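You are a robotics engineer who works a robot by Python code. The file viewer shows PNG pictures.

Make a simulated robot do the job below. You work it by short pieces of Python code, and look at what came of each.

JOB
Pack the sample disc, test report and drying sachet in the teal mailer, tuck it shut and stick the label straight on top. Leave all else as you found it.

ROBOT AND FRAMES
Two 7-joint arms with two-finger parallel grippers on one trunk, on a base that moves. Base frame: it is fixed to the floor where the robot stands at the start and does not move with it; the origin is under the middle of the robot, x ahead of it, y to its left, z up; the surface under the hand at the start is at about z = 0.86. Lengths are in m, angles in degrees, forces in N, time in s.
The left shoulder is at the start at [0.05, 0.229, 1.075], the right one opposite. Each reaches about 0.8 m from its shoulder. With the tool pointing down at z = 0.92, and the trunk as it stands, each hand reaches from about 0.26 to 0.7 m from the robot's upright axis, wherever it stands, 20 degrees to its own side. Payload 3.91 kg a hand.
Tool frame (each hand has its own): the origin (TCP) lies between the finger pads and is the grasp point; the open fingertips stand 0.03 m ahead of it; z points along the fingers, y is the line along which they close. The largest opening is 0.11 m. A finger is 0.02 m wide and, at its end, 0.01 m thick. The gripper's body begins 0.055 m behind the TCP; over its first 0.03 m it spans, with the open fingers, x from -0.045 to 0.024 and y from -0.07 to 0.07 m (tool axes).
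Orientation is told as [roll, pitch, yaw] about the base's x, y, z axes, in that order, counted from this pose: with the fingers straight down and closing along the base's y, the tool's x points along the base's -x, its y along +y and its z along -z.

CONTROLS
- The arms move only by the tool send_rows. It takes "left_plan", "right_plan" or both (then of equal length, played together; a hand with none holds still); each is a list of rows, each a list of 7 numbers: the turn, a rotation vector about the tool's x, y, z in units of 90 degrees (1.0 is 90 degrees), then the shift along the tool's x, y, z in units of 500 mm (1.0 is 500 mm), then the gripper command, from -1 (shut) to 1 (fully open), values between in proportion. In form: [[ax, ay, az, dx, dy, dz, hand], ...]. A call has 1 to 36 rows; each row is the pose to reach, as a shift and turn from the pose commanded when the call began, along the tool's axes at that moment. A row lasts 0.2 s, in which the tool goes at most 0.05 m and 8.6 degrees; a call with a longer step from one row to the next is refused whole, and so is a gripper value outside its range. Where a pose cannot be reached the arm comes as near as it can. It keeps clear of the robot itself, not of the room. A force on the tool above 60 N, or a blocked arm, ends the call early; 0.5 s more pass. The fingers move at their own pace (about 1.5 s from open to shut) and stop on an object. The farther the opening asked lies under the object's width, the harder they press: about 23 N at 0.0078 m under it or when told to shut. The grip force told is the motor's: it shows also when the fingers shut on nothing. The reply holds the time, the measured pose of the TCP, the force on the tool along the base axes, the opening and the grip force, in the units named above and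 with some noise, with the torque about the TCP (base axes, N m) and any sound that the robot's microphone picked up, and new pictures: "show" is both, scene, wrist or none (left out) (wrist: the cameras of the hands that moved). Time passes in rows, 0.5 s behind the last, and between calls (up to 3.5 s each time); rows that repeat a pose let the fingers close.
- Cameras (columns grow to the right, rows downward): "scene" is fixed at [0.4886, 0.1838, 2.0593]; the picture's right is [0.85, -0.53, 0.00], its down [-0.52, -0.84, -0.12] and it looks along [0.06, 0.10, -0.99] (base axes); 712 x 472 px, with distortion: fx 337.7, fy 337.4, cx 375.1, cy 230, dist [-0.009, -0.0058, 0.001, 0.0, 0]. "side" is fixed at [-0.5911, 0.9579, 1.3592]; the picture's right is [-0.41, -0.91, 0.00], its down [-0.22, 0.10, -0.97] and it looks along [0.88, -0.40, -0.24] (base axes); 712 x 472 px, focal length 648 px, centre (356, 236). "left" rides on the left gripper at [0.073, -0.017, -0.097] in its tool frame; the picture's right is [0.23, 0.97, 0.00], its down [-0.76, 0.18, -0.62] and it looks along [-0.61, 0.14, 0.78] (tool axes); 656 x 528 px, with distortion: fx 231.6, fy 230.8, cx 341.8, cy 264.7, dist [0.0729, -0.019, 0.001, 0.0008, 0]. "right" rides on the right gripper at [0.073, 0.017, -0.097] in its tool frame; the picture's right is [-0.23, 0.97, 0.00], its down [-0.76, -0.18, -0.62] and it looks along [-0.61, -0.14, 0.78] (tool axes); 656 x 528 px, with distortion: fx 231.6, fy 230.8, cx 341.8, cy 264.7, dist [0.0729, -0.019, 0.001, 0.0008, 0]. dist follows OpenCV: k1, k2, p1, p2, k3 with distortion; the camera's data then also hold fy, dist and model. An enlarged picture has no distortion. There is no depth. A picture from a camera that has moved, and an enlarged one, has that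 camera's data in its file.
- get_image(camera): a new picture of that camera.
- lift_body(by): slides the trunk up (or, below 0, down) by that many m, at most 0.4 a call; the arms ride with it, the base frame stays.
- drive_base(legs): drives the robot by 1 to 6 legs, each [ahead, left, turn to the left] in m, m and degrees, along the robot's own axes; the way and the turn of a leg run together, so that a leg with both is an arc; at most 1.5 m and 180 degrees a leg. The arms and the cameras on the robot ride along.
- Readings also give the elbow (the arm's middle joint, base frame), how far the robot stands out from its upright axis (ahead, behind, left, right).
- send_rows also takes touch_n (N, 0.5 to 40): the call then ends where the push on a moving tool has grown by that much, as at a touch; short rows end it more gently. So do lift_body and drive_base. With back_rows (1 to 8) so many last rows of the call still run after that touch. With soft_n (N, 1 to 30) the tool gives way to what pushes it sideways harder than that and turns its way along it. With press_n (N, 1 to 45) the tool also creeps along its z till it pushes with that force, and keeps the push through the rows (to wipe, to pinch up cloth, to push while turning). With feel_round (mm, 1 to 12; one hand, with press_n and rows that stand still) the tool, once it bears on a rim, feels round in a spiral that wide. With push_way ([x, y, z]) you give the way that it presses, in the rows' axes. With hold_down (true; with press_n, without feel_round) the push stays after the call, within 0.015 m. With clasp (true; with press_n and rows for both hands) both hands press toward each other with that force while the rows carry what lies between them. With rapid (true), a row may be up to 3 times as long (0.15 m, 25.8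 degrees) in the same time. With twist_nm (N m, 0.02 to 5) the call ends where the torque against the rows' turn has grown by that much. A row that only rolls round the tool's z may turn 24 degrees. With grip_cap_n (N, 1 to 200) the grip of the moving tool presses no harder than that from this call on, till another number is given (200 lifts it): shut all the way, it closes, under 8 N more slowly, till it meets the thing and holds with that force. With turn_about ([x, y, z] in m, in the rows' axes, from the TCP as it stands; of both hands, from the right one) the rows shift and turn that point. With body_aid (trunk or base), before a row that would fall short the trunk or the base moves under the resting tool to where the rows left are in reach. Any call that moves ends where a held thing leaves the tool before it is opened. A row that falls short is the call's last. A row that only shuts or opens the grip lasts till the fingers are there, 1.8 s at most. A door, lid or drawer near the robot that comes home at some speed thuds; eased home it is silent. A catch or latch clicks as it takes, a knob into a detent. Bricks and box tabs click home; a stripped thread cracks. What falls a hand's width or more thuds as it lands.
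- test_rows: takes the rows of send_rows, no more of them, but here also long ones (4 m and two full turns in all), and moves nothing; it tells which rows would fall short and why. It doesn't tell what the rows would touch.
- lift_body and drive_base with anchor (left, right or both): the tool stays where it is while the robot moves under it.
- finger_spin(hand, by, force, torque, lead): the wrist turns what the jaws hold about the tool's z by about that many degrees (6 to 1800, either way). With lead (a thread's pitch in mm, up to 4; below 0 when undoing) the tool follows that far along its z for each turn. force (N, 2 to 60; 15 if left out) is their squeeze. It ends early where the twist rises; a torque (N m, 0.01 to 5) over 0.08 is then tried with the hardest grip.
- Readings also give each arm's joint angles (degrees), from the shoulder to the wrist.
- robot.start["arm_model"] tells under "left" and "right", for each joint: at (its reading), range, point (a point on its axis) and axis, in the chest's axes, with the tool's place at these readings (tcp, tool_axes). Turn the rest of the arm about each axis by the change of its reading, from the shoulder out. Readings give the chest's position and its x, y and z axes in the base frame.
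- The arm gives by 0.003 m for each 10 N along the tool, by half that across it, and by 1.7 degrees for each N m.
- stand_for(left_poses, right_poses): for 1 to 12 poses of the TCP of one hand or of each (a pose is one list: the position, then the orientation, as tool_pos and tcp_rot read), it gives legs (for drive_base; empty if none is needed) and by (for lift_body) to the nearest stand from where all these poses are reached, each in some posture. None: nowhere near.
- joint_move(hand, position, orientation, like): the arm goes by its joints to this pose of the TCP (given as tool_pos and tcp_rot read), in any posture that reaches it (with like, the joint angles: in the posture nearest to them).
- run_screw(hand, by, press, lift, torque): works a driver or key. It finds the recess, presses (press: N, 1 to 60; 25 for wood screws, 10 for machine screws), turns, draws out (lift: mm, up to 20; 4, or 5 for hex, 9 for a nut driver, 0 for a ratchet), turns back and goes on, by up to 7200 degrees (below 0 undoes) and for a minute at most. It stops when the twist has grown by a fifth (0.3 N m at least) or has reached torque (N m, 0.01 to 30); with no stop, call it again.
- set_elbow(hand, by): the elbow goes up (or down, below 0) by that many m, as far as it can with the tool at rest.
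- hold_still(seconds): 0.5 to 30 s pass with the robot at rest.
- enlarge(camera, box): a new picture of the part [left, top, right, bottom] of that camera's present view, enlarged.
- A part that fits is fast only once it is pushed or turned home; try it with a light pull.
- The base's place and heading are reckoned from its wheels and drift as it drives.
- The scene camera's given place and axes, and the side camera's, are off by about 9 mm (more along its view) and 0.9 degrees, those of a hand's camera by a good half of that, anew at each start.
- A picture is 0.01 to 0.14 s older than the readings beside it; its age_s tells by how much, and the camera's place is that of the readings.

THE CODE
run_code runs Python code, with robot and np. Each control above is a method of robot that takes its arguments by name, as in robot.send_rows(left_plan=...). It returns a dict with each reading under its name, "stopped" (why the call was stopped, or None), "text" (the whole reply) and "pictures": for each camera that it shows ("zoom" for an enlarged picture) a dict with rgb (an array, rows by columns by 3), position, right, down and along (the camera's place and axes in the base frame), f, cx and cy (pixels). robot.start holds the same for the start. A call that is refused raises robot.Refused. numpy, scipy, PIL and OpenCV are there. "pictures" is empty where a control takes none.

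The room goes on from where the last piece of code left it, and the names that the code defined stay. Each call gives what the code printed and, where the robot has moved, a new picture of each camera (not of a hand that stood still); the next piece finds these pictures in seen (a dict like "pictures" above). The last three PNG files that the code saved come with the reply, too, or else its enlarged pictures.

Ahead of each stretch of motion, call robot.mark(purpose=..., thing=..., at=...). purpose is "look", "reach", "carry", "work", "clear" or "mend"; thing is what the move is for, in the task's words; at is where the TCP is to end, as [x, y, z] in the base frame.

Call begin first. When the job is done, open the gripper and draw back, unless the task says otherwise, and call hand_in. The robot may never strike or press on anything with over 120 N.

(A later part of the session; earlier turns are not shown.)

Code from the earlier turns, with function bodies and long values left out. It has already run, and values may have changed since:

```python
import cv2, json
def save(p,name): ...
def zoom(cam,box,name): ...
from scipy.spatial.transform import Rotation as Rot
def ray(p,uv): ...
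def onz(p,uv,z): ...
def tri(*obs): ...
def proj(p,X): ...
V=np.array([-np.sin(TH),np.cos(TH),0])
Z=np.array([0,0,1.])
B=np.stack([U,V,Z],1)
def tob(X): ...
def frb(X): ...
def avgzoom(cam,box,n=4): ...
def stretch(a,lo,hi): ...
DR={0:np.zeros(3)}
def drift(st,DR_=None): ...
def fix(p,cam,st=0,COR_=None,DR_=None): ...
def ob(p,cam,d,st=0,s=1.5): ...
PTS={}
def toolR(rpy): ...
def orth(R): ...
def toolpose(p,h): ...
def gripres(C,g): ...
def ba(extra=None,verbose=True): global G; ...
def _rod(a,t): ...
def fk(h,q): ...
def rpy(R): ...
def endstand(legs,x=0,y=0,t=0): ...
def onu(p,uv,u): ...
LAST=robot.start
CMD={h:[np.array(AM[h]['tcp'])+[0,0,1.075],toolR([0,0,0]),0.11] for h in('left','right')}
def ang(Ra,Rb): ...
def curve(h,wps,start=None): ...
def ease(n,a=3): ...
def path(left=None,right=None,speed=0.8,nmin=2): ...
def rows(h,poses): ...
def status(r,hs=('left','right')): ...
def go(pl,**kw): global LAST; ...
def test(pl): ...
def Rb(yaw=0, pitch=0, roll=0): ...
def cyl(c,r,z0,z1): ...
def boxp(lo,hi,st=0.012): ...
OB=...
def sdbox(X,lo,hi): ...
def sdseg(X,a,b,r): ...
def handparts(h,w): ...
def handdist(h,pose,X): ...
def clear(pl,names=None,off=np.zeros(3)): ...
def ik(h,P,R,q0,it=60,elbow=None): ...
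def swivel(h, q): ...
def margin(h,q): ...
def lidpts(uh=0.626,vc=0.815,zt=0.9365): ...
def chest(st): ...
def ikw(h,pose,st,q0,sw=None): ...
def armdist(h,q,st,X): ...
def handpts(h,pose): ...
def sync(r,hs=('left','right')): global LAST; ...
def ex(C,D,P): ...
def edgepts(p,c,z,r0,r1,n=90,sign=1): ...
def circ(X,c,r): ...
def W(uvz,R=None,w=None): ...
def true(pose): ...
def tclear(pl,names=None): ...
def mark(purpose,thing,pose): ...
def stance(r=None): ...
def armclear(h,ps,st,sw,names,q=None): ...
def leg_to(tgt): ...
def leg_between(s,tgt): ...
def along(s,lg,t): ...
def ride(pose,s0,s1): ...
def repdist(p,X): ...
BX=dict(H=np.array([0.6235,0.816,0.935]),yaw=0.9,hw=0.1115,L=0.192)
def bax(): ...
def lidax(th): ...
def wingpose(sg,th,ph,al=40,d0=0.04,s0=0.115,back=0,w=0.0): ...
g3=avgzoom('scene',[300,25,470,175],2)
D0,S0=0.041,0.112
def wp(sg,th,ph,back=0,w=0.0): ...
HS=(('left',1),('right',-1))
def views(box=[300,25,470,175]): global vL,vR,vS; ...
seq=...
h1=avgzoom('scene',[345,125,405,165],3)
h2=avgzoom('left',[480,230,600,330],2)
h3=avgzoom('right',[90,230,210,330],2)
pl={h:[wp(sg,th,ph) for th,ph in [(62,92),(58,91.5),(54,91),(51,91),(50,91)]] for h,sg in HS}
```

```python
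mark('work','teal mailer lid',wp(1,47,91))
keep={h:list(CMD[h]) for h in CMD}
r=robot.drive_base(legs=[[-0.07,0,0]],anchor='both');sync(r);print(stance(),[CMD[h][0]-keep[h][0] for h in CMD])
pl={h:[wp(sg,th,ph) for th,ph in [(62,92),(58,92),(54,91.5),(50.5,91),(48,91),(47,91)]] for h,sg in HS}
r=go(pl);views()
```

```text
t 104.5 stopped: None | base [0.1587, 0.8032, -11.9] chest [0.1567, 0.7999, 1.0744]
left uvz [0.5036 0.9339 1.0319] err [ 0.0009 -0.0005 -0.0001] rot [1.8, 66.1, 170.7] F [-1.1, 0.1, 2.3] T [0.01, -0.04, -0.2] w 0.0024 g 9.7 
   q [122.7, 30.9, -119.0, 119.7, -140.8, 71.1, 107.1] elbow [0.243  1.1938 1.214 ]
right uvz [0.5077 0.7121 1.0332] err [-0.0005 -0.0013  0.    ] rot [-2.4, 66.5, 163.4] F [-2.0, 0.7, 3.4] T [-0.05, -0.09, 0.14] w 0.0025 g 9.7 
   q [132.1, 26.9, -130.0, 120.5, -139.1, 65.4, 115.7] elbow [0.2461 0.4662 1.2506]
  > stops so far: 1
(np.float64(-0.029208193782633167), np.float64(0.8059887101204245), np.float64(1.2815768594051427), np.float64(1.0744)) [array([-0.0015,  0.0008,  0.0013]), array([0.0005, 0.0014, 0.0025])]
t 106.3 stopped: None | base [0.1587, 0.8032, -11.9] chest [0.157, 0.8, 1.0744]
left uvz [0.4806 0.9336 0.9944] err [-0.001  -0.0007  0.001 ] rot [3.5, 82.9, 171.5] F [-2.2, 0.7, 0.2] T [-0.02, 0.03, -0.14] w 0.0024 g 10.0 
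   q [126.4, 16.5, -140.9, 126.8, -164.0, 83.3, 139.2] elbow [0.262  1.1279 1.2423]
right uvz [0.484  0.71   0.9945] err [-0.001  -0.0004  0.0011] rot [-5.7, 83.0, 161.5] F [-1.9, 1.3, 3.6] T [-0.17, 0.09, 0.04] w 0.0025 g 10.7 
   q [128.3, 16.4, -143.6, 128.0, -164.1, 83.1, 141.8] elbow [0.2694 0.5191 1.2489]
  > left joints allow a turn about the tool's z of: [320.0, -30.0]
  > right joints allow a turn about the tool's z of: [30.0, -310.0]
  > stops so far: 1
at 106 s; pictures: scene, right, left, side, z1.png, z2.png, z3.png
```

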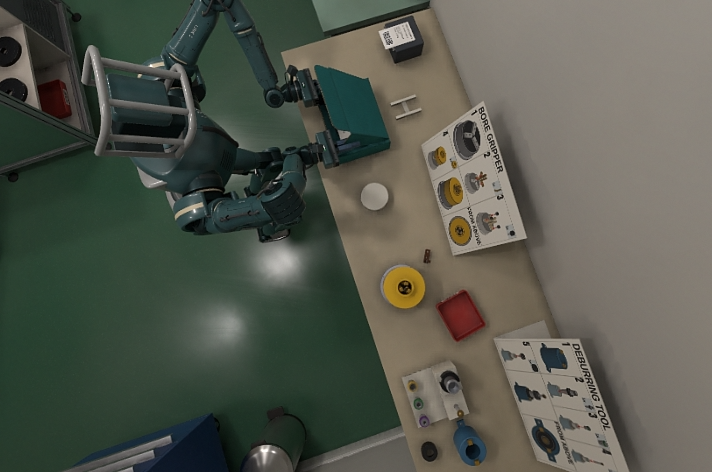

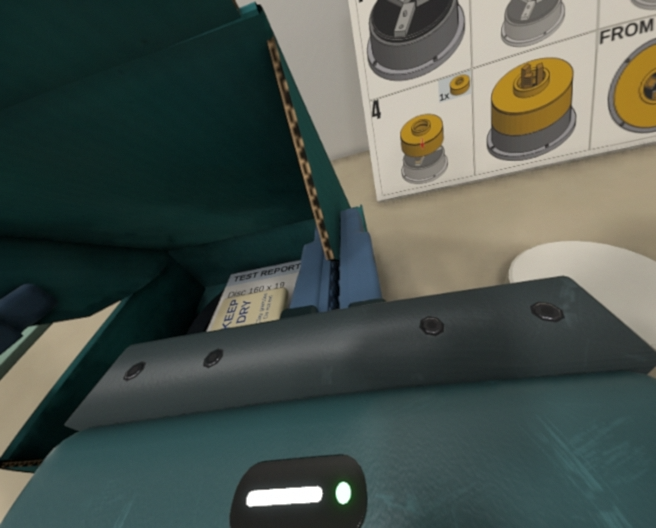

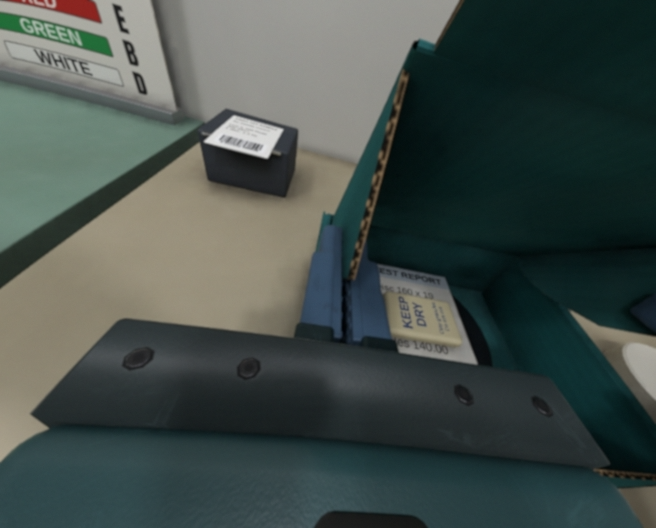

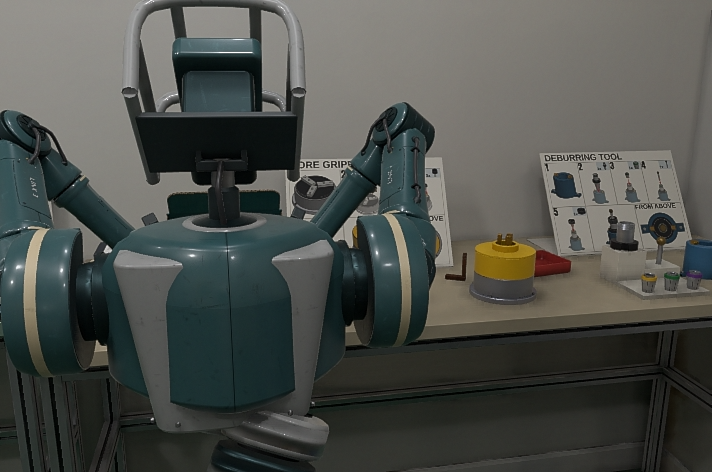

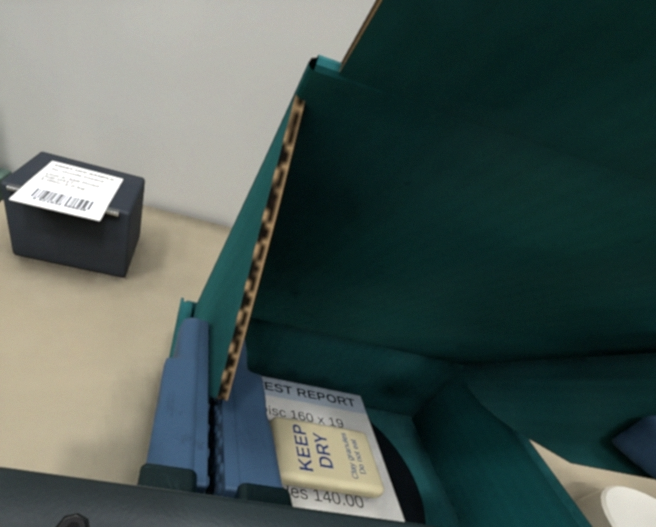

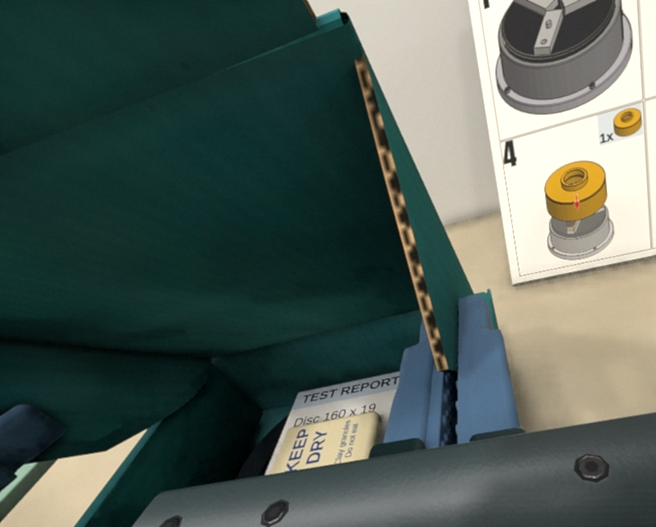

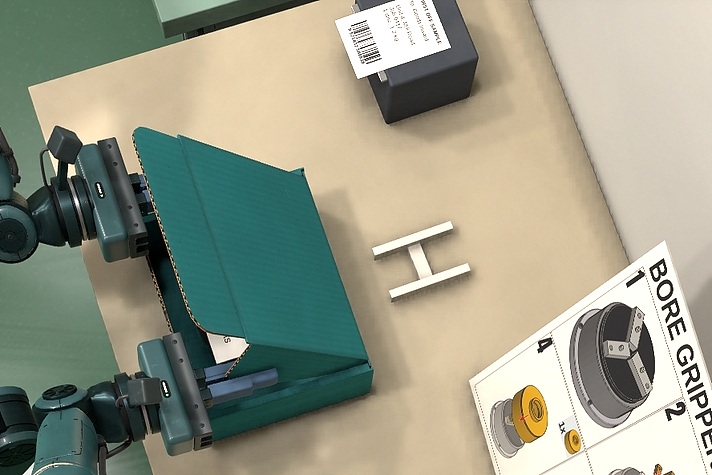

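```python
ST=5;DR[5]=DR[4].copy()
ob(vL,'left',{'labFL':(8,199),'labFR':(100,221),'labBL':(52,159),'labBR':(124,179),'BLt':(180,299)},st=5)
ob(vR,'right',{'BRt':(491,290)},st=5,s=3)
ba(ex,False);print(DR[4],DR[5])
Ssc=fix(vS,'scene')
def onv(p,uv,v):
    o,d=ray(p,uv); return o+d*(v-o@V)/(d@V)
def ang2(X):
    bu,bv=bax();d=tob(X)-BX['H'];return round(float(np.degrees(np.arctan2(d[2],-d@bu))),1),round(float(np.hypot(d[2],d@bu)),4)
print('crease R',ang2(onv(Ssc,(246,341),0.7015)),'L',ang2(onv(Ssc,(179,135),0.9275)))
def lidcloud(th,psi,ph=90):
    es,en,bv=lidax(th);H=BX['H'];L=[H+a*bv+s*es for a in np.linspace(-0.113,0.113,24) for s in np.linspace(0,0.195,25)]
    f=np.cos(np.radians(psi))*es+np.sin(np.radians(psi))*en
    L+=[H+a*bv+0.195*es+r_*f for a in np.linspace(-0.109,0.109,45) for r_ in np.linspace(0,0.067,15)]
    for sg in(1,-1):
        for d in np.linspace(0,0.063,8):
            for s in np.linspace(0.085-0.085*np.sqrt(max(0,1-(d/0.063)**2)),0.192-0.028*d/0.063,18): L.append(H+sg*0.113*bv+s*es+d*en)
    return np.array(L)
def Rtilt(p,roll):
    # fingers tipped ahead by p; roll 0: camera up/far, +90: camera to the right, -90: to the left
    bu,bv=bax();p=np.radians(p);r_=np.radians(roll);z=np.sin(p)*bu-np.cos(p)*Z;up=np.cos(p)*bu+np.sin(p)*Z
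    x=np.cos(r_)*up-np.sin(r_)*bv;return B@np.stack([x,np.cross(z,x),z],1)
VC=0.015;FT=0.011
def flappose(th,psi,p,w,r_=None,gap=0.0,lidgap=0.0,info=False):
    es,en,bv=lidax(th);bu,_=bax();ps=np.radians(psi);pp=np.radians(p)
    f=np.cos(ps)*es+np.sin(ps)*en;n=np.sin(ps)*es-np.cos(ps)*en;N=-en
    z=np.sin(pp)*bu-np.cos(pp)*Z;y=np.cos(pp)*bu+np.sin(pp)*Z;C=BX['H']+BX['L']*es+VC*bv
    off=(0.0015+gap)*n+(FT*y if y@n>0 else 0)*(1 if y@n>0.35 else max(0,y@n)/0.35)+(FT*(y@n)*n*(1-(y@n)/0.35) if 0<y@n<=0.35 else 0)
    if r_ is None: r_=((off+w*y)@N+min(0,FT*y@N)-0.0015-lidgap)/(-f@N)
    A=C+r_*f+off
    if info: print(th,psi,p,'r',round(r_,4),'upper tip over lid',round((A+w*y-C)@N-0.0015,4),'from crease',round(-(A+w*y-C)@es,4),'lower tip z',round(A[2]-FT*y[2],4))
    return W(A+w/2*y-0.03*z,Rtilt(p,90),w)
WC=0.044
OB['lid']=lidcloud(47,0)
start=flappose(47,0,30,WC,0.047,gap=0.008)
pl=path(left=[wingpose(1,47,91,al=34,d0=D0,s0=S0,back=0.06,w=0.02),W([0.395,0.945,1.09],Rtilt(60,15),0.025),W([0.42,0.89,1.195],Rtilt(42,62),0.038),W([0.475,0.838,1.195],Rtilt(31,88),WC),start],speed=0.85)
tclear({'left':[(p[0],p[1],max(p[2],0.02)) for p in pl['left']]},['lid','box'])
print([round(1000*handdist('left',true((p[0],p[1],max(p[2],0.02))),frb(OB['lid']))[0]) for p in pl['left']])
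fold=[flappose(47,psi,30,WC,0.047-0.008*psi/107,info=psi>85) for psi in 107*ease(14)]
XR=handpts('right',(CMD['right'][0],CMD['right'][1],0.003));print(min(handdist('left',p,XR) for p in pl['left']+fold))
down=[flappose(th,106,p,WC,info=True) for th,p in[(47,30),(40,32),(33,34),(26,35),(20,35),(15,33),(12,30)]]
test({'left':pl['left'][::2]+fold[::2]+down})
print([round(1000*handdist('right',true((CMD['right'][0],CMD['right'][1],0.003)),frb(lidcloud(47,psi)[600:1275]))[0]) for psi in range(0,115,10)])
```

```text
[ 0.0012 -0.0105 -0.0027] [ 0.0034 -0.0114  0.0002]
crease R (47.3, 0.1964) L (46.6, 0.1897)
left 22 rows; lid: 8mm mid- row0; box: 27mm bump row0
[8, 9, 10, 23, 40, 53, 45, 35, 25, 19, 23, 29, 34, 36, 36, 31, 25, 24, 29, 27, 14, 10]
47 92.66964285714286 30 r 0.0401 upper tip over lid 0.0013 from crease 0.0103 lower tip z 1.0453
47 100.6309523809524 30 r 0.0395 upper tip over lid 0.0023 from crease 0.0157 lower tip z 1.042
47 105.4077380952381 30 r 0.0391 upper tip over lid 0.0033 from crease 0.0188 lower tip z 1.0404
47 107.0 30 r 0.039 upper tip over lid 0.0036 from crease 0.0199 lower tip z 1.0399
(np.float64(0.053204725359659796), 'tip+')
47 106 30 r 0.0426 upper tip over lid 0.0 from crease 0.0202 lower tip z 1.0372
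40 106 32 r 0.0415 upper tip over lid 0.0 from crease 0.0236 lower tip z 1.018
33 106 34 r 0.0401 upper tip over lid 0.0 from crease 0.0268 lower tip z 0.9979
26 106 35 r 0.038 upper tip over lid -0.0 from crease 0.0304 lower tip z 0.9778
20 106 35 r 0.0355 upper tip over lid -0.0 from crease 0.0336 lower tip z 0.9609
15 106 33 r 0.032 upper tip over lid 0.0 from crease 0.0368 lower tip z 0.9482
12 106 30 r 0.0286 upper tip over lid -0.0 from crease 0.0392 lower tip z 0.9422
every row is in reach
[47, 36, 27, 20, 17, 19, 25, 26, 16, 8, 11, 8]
at 106 s; pictures: scene, side
```

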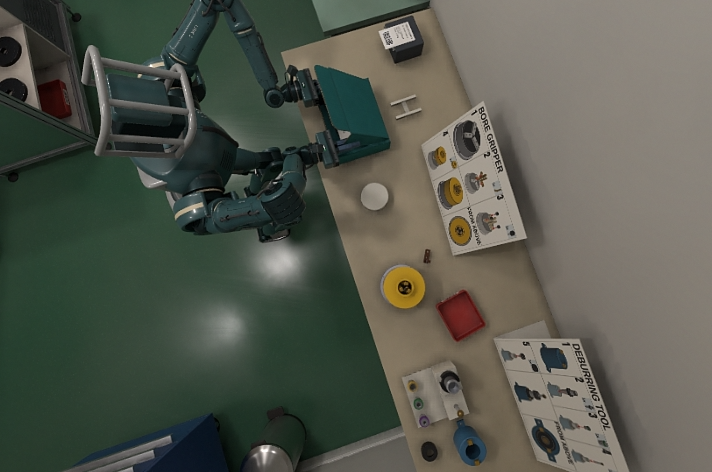

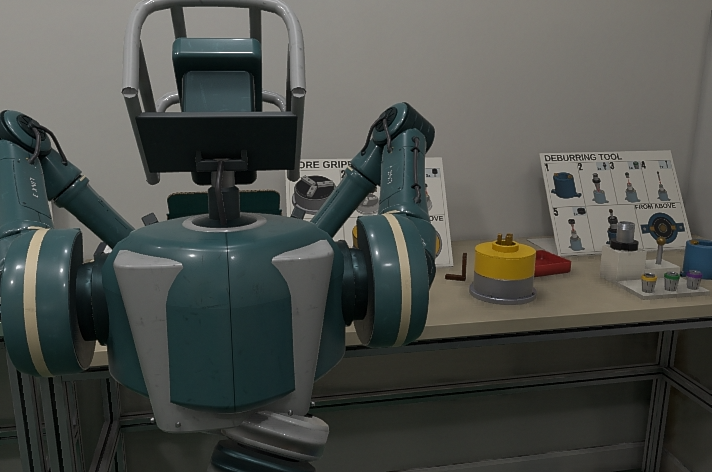

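```python
P,R,_=CMD['left']
mark('reach','teal mailer tuck flap',start)
pl={'left':[(P,R,0.02)]+[(p[0],p[1],max(p[2],0.02)) for p in pl['left']]}
r=go(pl);status(r,['right']);views()
```

```text
t 111.5 stopped: None | base [0.1587, 0.8032, -11.9] chest [0.157, 0.8001, 1.0745]
left uvz [0.473  0.8369 1.1611] err [ 0.0003 -0.0011 -0.0006] rot [-30.0, 0.0, 77.4] F [-0.4, -0.1, -0.4] T [0.0, 0.01, -0.02] w 0.0451 g 0.1 
   q [135.9, 11.4, -105.8, 80.3, -72.0, 80.4, -25.3] elbow [0.231  1.0927 1.2905]
  > left joints allow a turn about the tool's z of: [140.0, -220.0]
  > stops so far: 1
t 111.5 stopped: None | base [0.1587, 0.8032, -11.9] chest [0.157, 0.8001, 1.0745]
right uvz [0.4838 0.71   0.994 ] err [-0.0012 -0.0004  0.0006] rot [-5.4, 83.1, 161.7] F [-1.0, 0.7, 3.1] T [-0.19, -0.07, 0.08] w 0.0025 g 9.8 
   q [128.2, 16.3, -143.6, 128.0, -164.2, 83.4, 141.9] elbow [0.274  0.5194 1.2466]
  > left joints allow a turn about the tool's z of: [140.0, -220.0]
  > stops so far: 1
at 112 s; pictures: scene, left, side, z1.png, z2.png, z3.png
```

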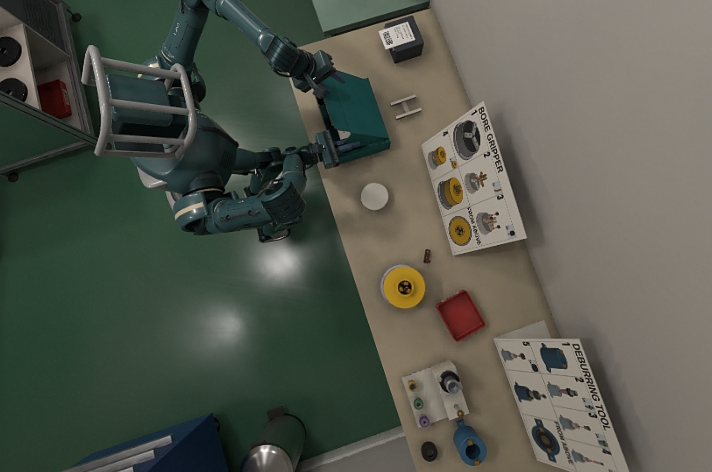

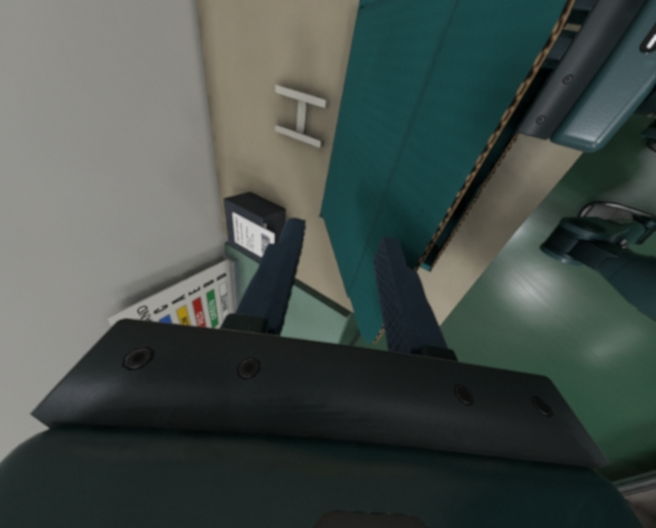

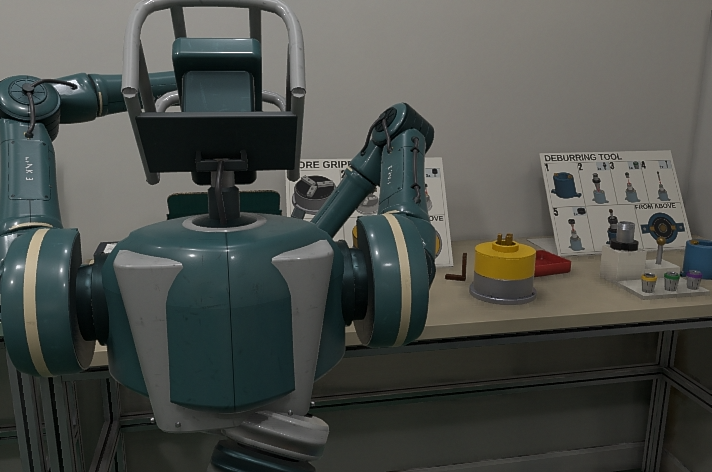

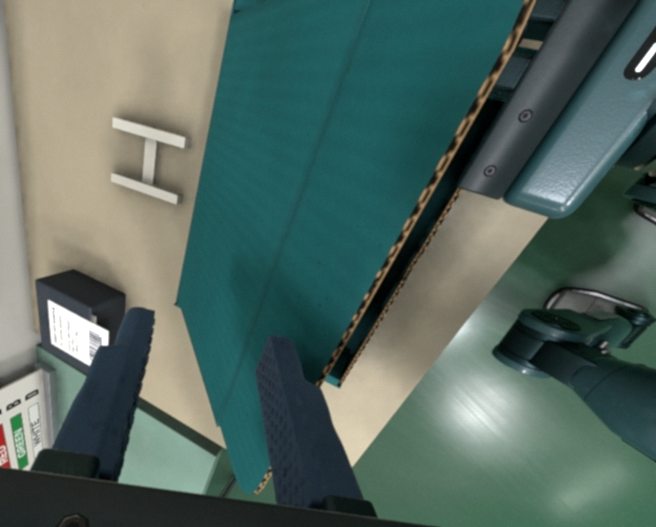

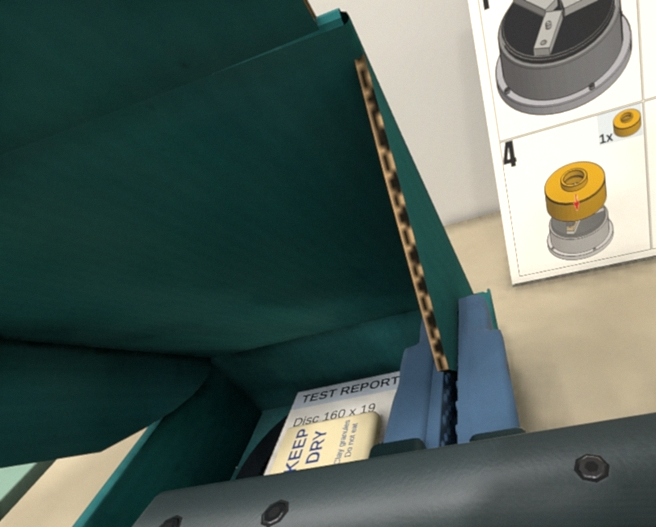

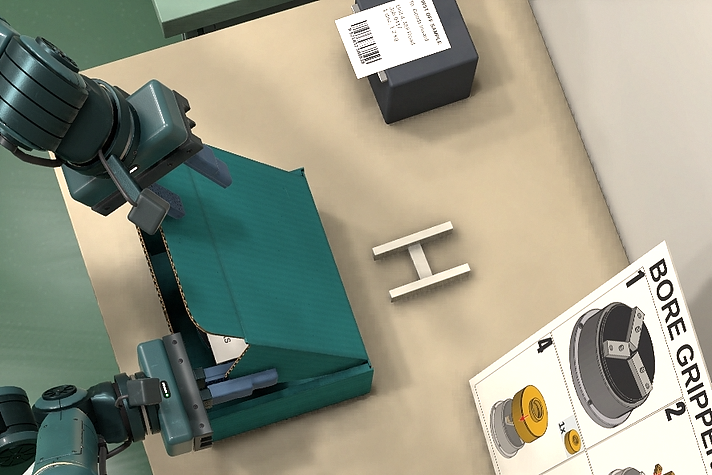

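```python
def wire(th,psi):
    es,en,bv=lidax(th);H=BX['H'];bu,_=bax();f=np.cos(np.radians(psi))*es+np.sin(np.radians(psi))*en;C=H+BX['L']*es
    S=[(C-0.113*bv,C+0.113*bv),(C+0.066*f-0.09*bv,C+0.066*f+0.09*bv),(tob(PTS['FRt']),tob(PTS['FLt']))]
    for s in(1,-1): S+=[(H+s*0.113*bv,C+s*0.113*bv),(C+s*0.108*bv,C+s*0.108*bv+0.048*f)]
    return S
def overlay(p,cam,th,psi,hi=150):
    im=stretch(p['f32'],0,hi).copy();q=fix(p,cam,ST)
    for a,b in wire(th,psi):
        X=frb(np.linspace(a,b,25));ok=(X-q['position'])@q['along']>0.02
        if ok.any():
            for uv in proj(q,X[ok]):
                if np.abs(uv).max()<3000: cv2.circle(im,(int(round(uv[0])),int(round(uv[1]))),1,(255,0,0),-1)
    return im
o1=overlay(vL,'left',47,0)
fold=[flappose(47,psi,30,WC,0.047-0.01*min(1,max(psi,0)/75)) for psi in -9+114*ease(15)]
mark('work','teal mailer tuck flap',fold[-1])
r=go({'left':fold});status(r,['right']);views()
save(np.hstack([o1,overlay(vL,'left',47,105)]),'z1.png');save(overlay(vR,'right',47,105),'z2.png');save(overlay(vS,'scene',47,105),'z3.png')
```

```text
t 114.7 stopped: None | base [0.1587, 0.8032, -11.9] chest [0.1571, 0.7999, 1.0744]
left uvz [0.4655 0.8367 1.0877] err [-0.0019 -0.0008  0.0029] rot [-29.9, 0.1, 77.3] F [-2.8, -0.2, 6.1] T [-0.02, 0.16, 0.05] w 0.0448 g 0.0 
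   q [132.8, 13.3, -110.1, 91.9, -77.3, 72.6, -16.2] elbow [0.2388 1.1026 1.2792]
  > left joints allow a turn about the tool's z of: [150.0, -210.0]
  > stops so far: 1
t 114.7 stopped: None | base [0.1587, 0.8032, -11.9] chest [0.1571, 0.7999, 1.0744]
right uvz [0.4851 0.7103 0.9904] err [ 0.0001 -0.0004 -0.003 ] rot [-3.9, 82.6, 163.3] F [-0.7, 1.0, 0.4] T [-0.03, 0.19, 0.2] w 0.0025 g 10.2 
   q [128.2, 16.4, -143.5, 127.8, -163.7, 82.7, 141.5] elbow [0.274  0.5194 1.2466]
  > left joints allow a turn about the tool's z of: [150.0, -210.0]
  > stops so far: 1
at 115 s; pictures: scene, left, side, z1.png, z2.png, z3.png
```

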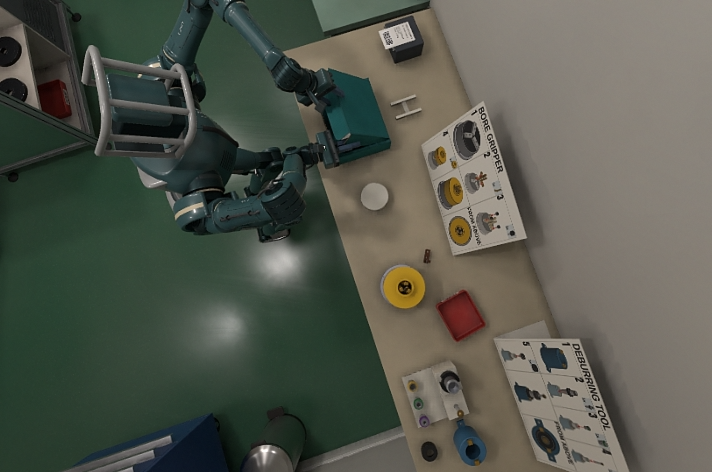

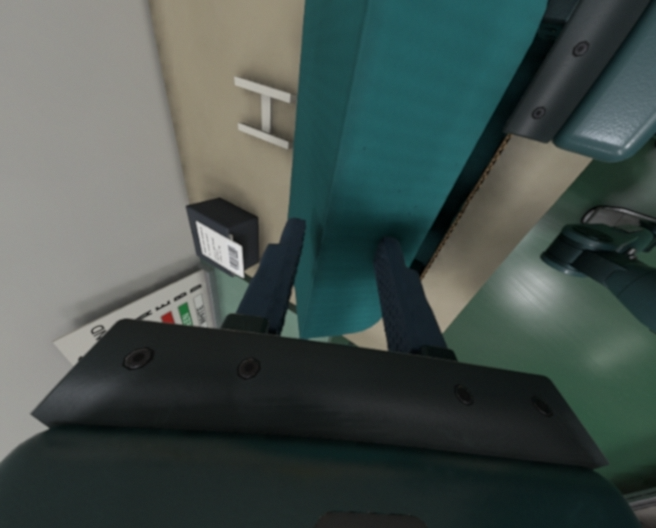

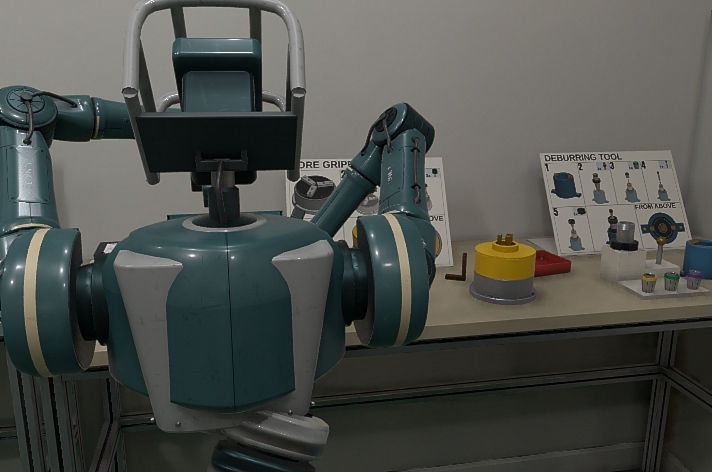

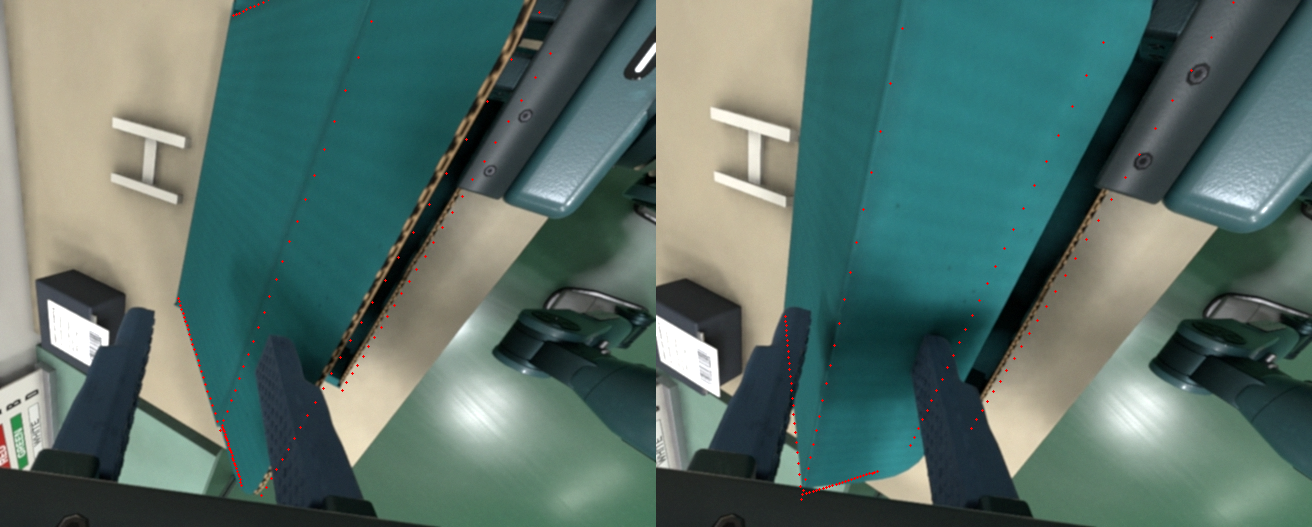

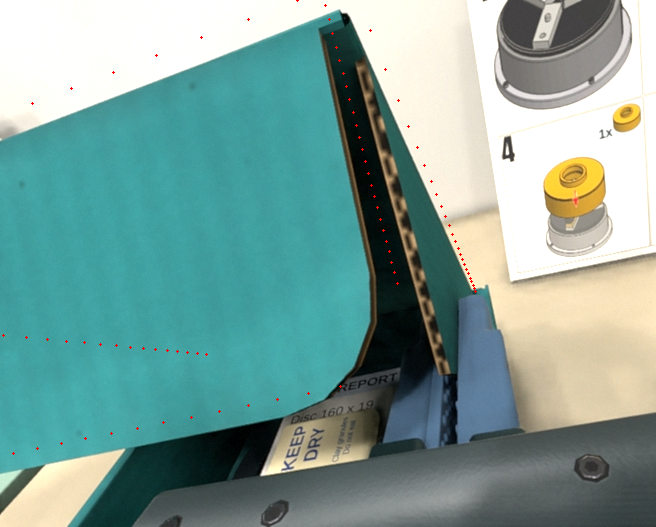

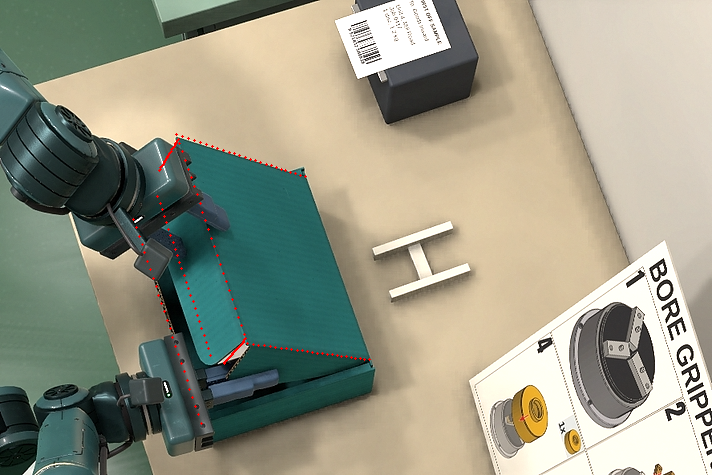

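```python
P,R,_=CMD['right']
def Ryaw(R,a): return Rot.from_euler('z',a,degrees=True).as_matrix()@R
park=W([0.43,0.585,1.0],Ryaw(Rtilt(70,0),72),0.0)
OB['lid']=lidcloud(46,96)
pl=path(right=[wingpose(-1,47,90,al=39,d0=D0+0.002,s0=S0,back=0.065,w=0.016),W([0.405,0.655,1.003],Ryaw(Rtilt(77,0),28),0.016),park],speed=0.8)
pl={'right':[(P,R,0.016)]+[(p[0],p[1],0.016 if i<9 else 0.0) for i,p in enumerate(pl['right'])]}
print([round(1000*handdist('right',true(p),frb(OB['lid']))[0]) for p in pl['right']]);tclear(pl,['box'])
t=robot.test_rows(right_plan=rows('right',pl['right']))['text'];print(t)
if t.startswith('every'):
    mark('clear','teal mailer side flaps',park)
    r=go(pl);status(r,['left']);views()
    vR=avgzoom('right',[120,0,500,305],2)
    save(overlay(vL,'left',46,96),'z1.png');save(overlay(vR,'right',46,96),'z2.png');save(overlay(vS,'scene',46,96),'z3.png')
```

```text
[6, 7, 7, 9, 16, 17, 19, 23, 28, 34, 41, 47, 53, 59, 66, 72, 79, 85, 88, 89]
right 20 rows; box: 20mm bump row0
right hand would fall short: row 7, 8, 9, 10, 11, 12, 13, 14, 15, 16, 17, 18, 19, 20 (row 7: joint 4, 5 at its end (1 is at the shoulder); short by 0.01 m and 5.0 degrees; another posture of the arm reaches the last pose; with body_aid the robot looks for a place from which the rows are in reach)
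at 115 s; pictures: scene, side
```

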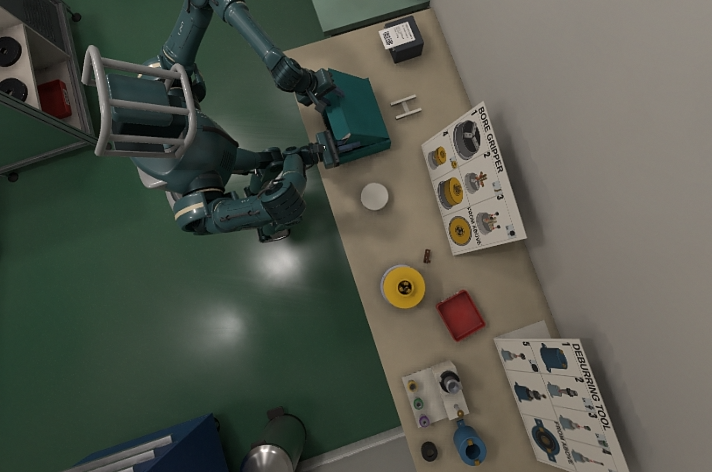

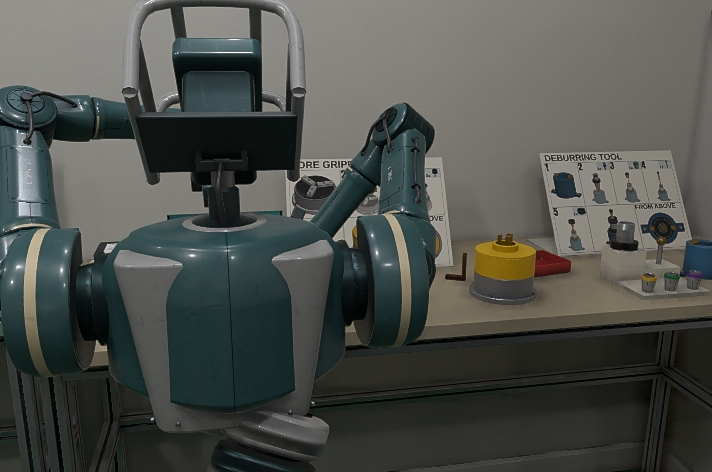

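```python
park=W([0.44,0.59,1.015],Ryaw(Rtilt(62,0),62),0.0)
pl=path(right=[wingpose(-1,47,90,al=33,d0=D0+0.006,s0=S0-0.004,back=0.057,w=0.016),W([0.422,0.67,1.018],Ryaw(Rtilt(59,0),6),0.016),W([0.427,0.615,1.022],Ryaw(Rtilt(56,0),33),0.016),park],speed=0.8)
pl={'right':[(P,R,0.016)]+[(p[0],p[1],0.016 if i<10 else 0.0) for i,p in enumerate(pl['right'])]}
dd=[round(1000*handdist('right',true(p),frb(OB['lid']))[0]) for p in pl['right']];print(dd);tclear(pl,['box'])
XL=handpts('left',CMD['left']);dh=min(handdist('right',p,XL) for p in pl['right']);print(dh)
t=robot.test_rows(right_plan=rows('right',pl['right']))['text'];print(t)
if t.startswith('every') and min(dd)>3 and dh[0]>0.02:
    mark('clear','teal mailer side flaps',park)
    r=go(pl);status(r,['left']);views()
    vR=avgzoom('right',[120,0,500,305],2)
    save(overlay(vL,'left',46,96),'z1.png');save(overlay(vR,'right',46,96),'z2.png');save(overlay(vS,'scene',46,96),'z3.png')
```

```text
[6, 7, 7, 9, 8, 10, 13, 20, 29, 39, 48, 60, 65, 70, 74, 77, 79, 79, 79]
right 19 rows; box: 20mm bump row0
(np.float64(0.05476153761003419), 'body')
every row is in reach
t 119.1 stopped: None | base [0.1587, 0.8032, -11.9] chest [0.1558, 0.8017, 1.0737]
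right uvz [0.4361 0.598  1.0145] err [ 0.0014 -0.0027 -0.0005] rot [-0.2, 62.2, -130.8] F [-0.8, -0.7, -0.7] T [-0.01, 0.0, 0.03] w 0.0001 g 0.1 
   q [117.3, 78.7, -114.7, 114.5, -43.9, 37.7, -47.2] elbow [0.1052 0.2877 1.1008]
  > right joints allow a turn about the tool's z of: [230.0, -130.0]
  > stops so far: 1
t 119.1 stopped: None | base [0.1587, 0.8032, -11.9] chest [0.1558, 0.8017, 1.0737]
left uvz [0.4658 0.836  1.0856] err [-0.0017 -0.0015  0.0008] rot [-29.8, 0.0, 77.3] F [-2.6, 0.5, 2.9] T [-0.02, 0.13, 0.02] w 0.0452 g 0.5 
   q [132.7, 13.2, -110.1, 91.8, -77.3, 72.6, -16.3] elbow [0.2411 1.1032 1.2745]
  > right joints allow a turn about the tool's z of: [230.0, -130.0]
  > stops so far: 1
at 119 s; pictures: scene, right, side, z1.png, z2.png, z3.png
```

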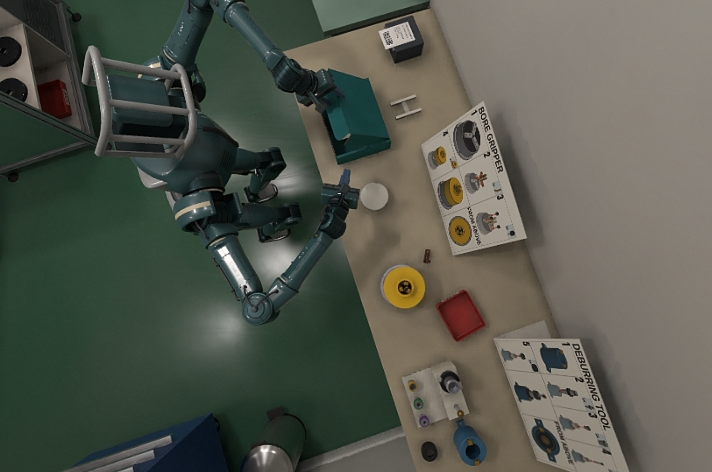

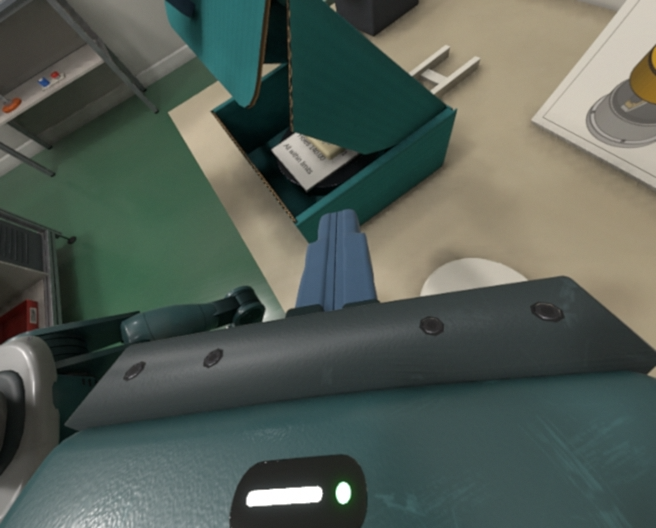

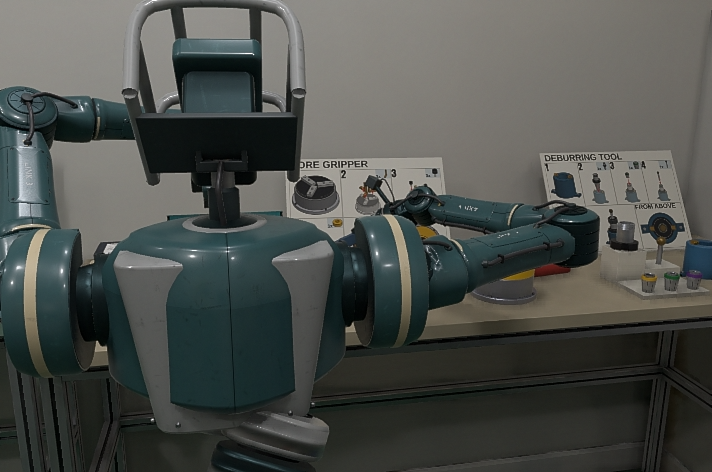

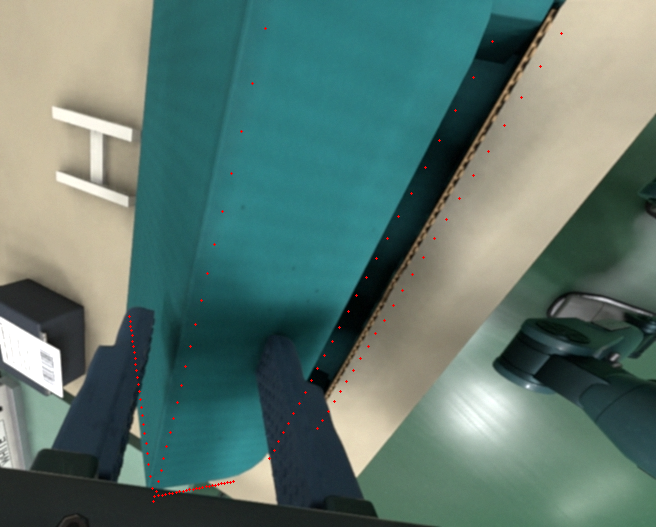

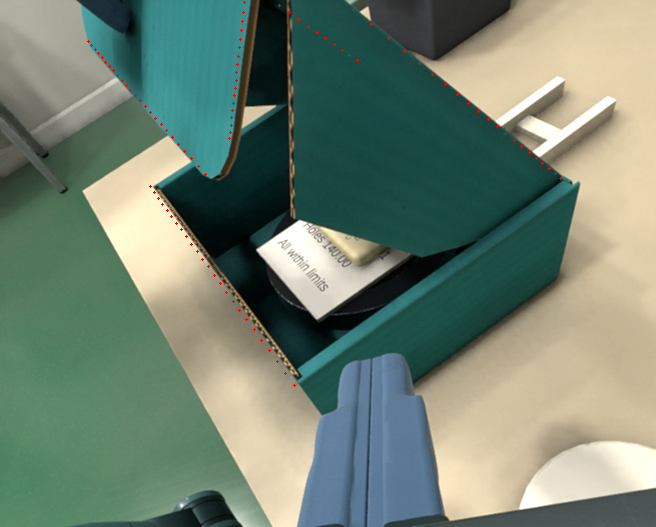

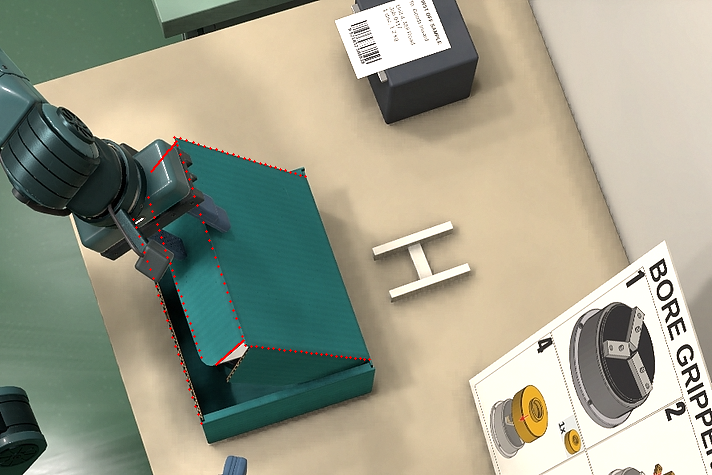

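```python
A=fix(vR,'right',ST)
for k,uv in dict(FRt=(298,381),FLt=(156,184),BRt=(579,184)).items(): print(k,tob(onz(A,uv,0.9352))-tob(PTS[k]))
A=fix(vL,'left',ST)
print([tob(onz(A,uv,0.9352)) for uv in[(553,10),(440,207),(330,393)]],tob(onz(A,(61,398),0.9345))-tob(PTS['labFL']))
def boxshift(a,b,pts,hw=12):
    out=[]
    for x,y in pts:
        T=a['f32'][y-hw:y+hw,x-hw:x+hw].astype(np.float32);S=b['f32'][y-hw-14:y+hw+14,x-hw-14:x+hw+14].astype(np.float32)
        m=cv2.matchTemplate(cv2.resize(S,None,fx=4,fy=4),cv2.resize(T,None,fx=4,fy=4),cv2.TM_CCOEFF_NORMED);_,mx,_,l=cv2.minMaxLoc(m)
        d=np.array(l)/4-14;q=fix(a,'scene');out.append(((tob(onz(q,(x+d[0],y+d[1]),0.87)-onz(q,(x,y),0.87))[:2]*1000).round(1),round(mx,2)))
    return out
print(boxshift(g3,vS,[(207,442),(371,391),(390,122)]))
def fingers(h='left'):
    P,R=toolpose(robot.get_image(camera=h)['pictures'][h],h);P=(P+np.array(LAST[h+'_tool_pos']))/2;P,R,_=true((P,R,0));w=LAST[h+'_width']
    return sorted([tob(P+0.03*R[:,2]+s*w/2*R[:,1]) for s in(1,-1)],key=lambda x:x[0])
Af,Bf=fingers();es,en,bv=lidax(46);C=BX['H']+[0.0025,0,0]+0.195*es
print(Af,Bf,'r',np.hypot((Af-C)@es,(Af-C)@en),'psi',np.degrees(np.arctan2((Af-C)@en,(Af-C)@es)),'gap',-(Bf-C)@en)
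```

```text
FRt [0.003  0.0003 0.0002]
FLt [ 0.0052 -0.0025 -0.0001]
BRt [ 0.0018 -0.0007  0.    ]
[array([0.4334, 0.6923, 0.9352]), array([0.4311, 0.7662, 0.9352]), array([0.429 , 0.8998, 0.9352])] [0.0051 0.0031 0.0002]
[(array([ 2.4, -0.1]), 0.99), (array([-1. , -3.2]), 0.74), (array([0., 0.]), 0.99)]
[0.4675 0.8262 1.0487] [0.5067 0.8268 1.0712] r 0.03538162041656405 psi 96.62430053237476 gap 0.008671415106657563
at 119 s; pictures: none, as the robot has not moved
```

```python
BX['H']=BX['H']+[0.0027,0,0];FW0=np.array([0.0032,0,0])
def wire(th,psi):
    es,en,bv=lidax(th);H=BX['H'];bu,_=bax();f=np.cos(np.radians(psi))*es+np.sin(np.radians(psi))*en;C=H+BX['L']*es
    S=[(C-0.113*bv,C+0.113*bv),(C+0.066*f-0.09*bv,C+0.066*f+0.09*bv),(H-0.1955*bu-0.12*bv,H-0.1955*bu+0.12*bv)]
    for s in(1,-1): S+=[(H+s*0.113*bv,C+s*0.113*bv),(C+s*0.108*bv,C+s*0.108*bv+0.048*f)]
    return S
VC=0.0145
seq=[(45.6,103,30),(44.5,108,30),(42.5,111,30.5),(39.5,112,31),(36,111,32),(32.5,110,33),(29.5,109,33.5),(27,108.5,34),(25.5,108,34),(25,108,34)]
mark('work','teal mailer tuck flap',flappose(14,104,32,WC,0.033))
r=go({'left':[flappose(th,psi,p,WC,0.0356) for th,psi,p in seq]})
def state(th,psi):
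    global vR
    views();vR=avgzoom('right',[140,0,480,275],2)
    save(overlay(vL,'left',th,psi),'z1.png');save(overlay(vR,'right',th,psi),'z2.png');save(overlay(vS,'scene',th,psi),'z3.png');print(boxshift(g3,vS,[(207,442)]))
state(25,105)
```

```text
t 121.7 stopped: None | base [0.1587, 0.8032, -11.9] chest [0.1574, 0.8013, 1.0728]
left uvz [0.4367 0.8362 1.0203] err [-0.002  -0.0003  0.0001] rot [-33.9, 0.1, 77.1] F [-4.1, 0.8, 4.0] T [0.0, -0.01, 0.02] w 0.0446 g 2.7 
   q [132.4, 13.5, -115.4, 106.4, -88.2, 64.7, 0.0] elbow [0.2418 1.1035 1.2719]
  > left joints allow a turn about the tool's z of: [170.0, -170.0]
  > stops so far: 1
[(array([ 2.4, -0.1]), 0.99)]
at 122 s; pictures: scene, left, side, z1.png, z2.png, z3.png
```

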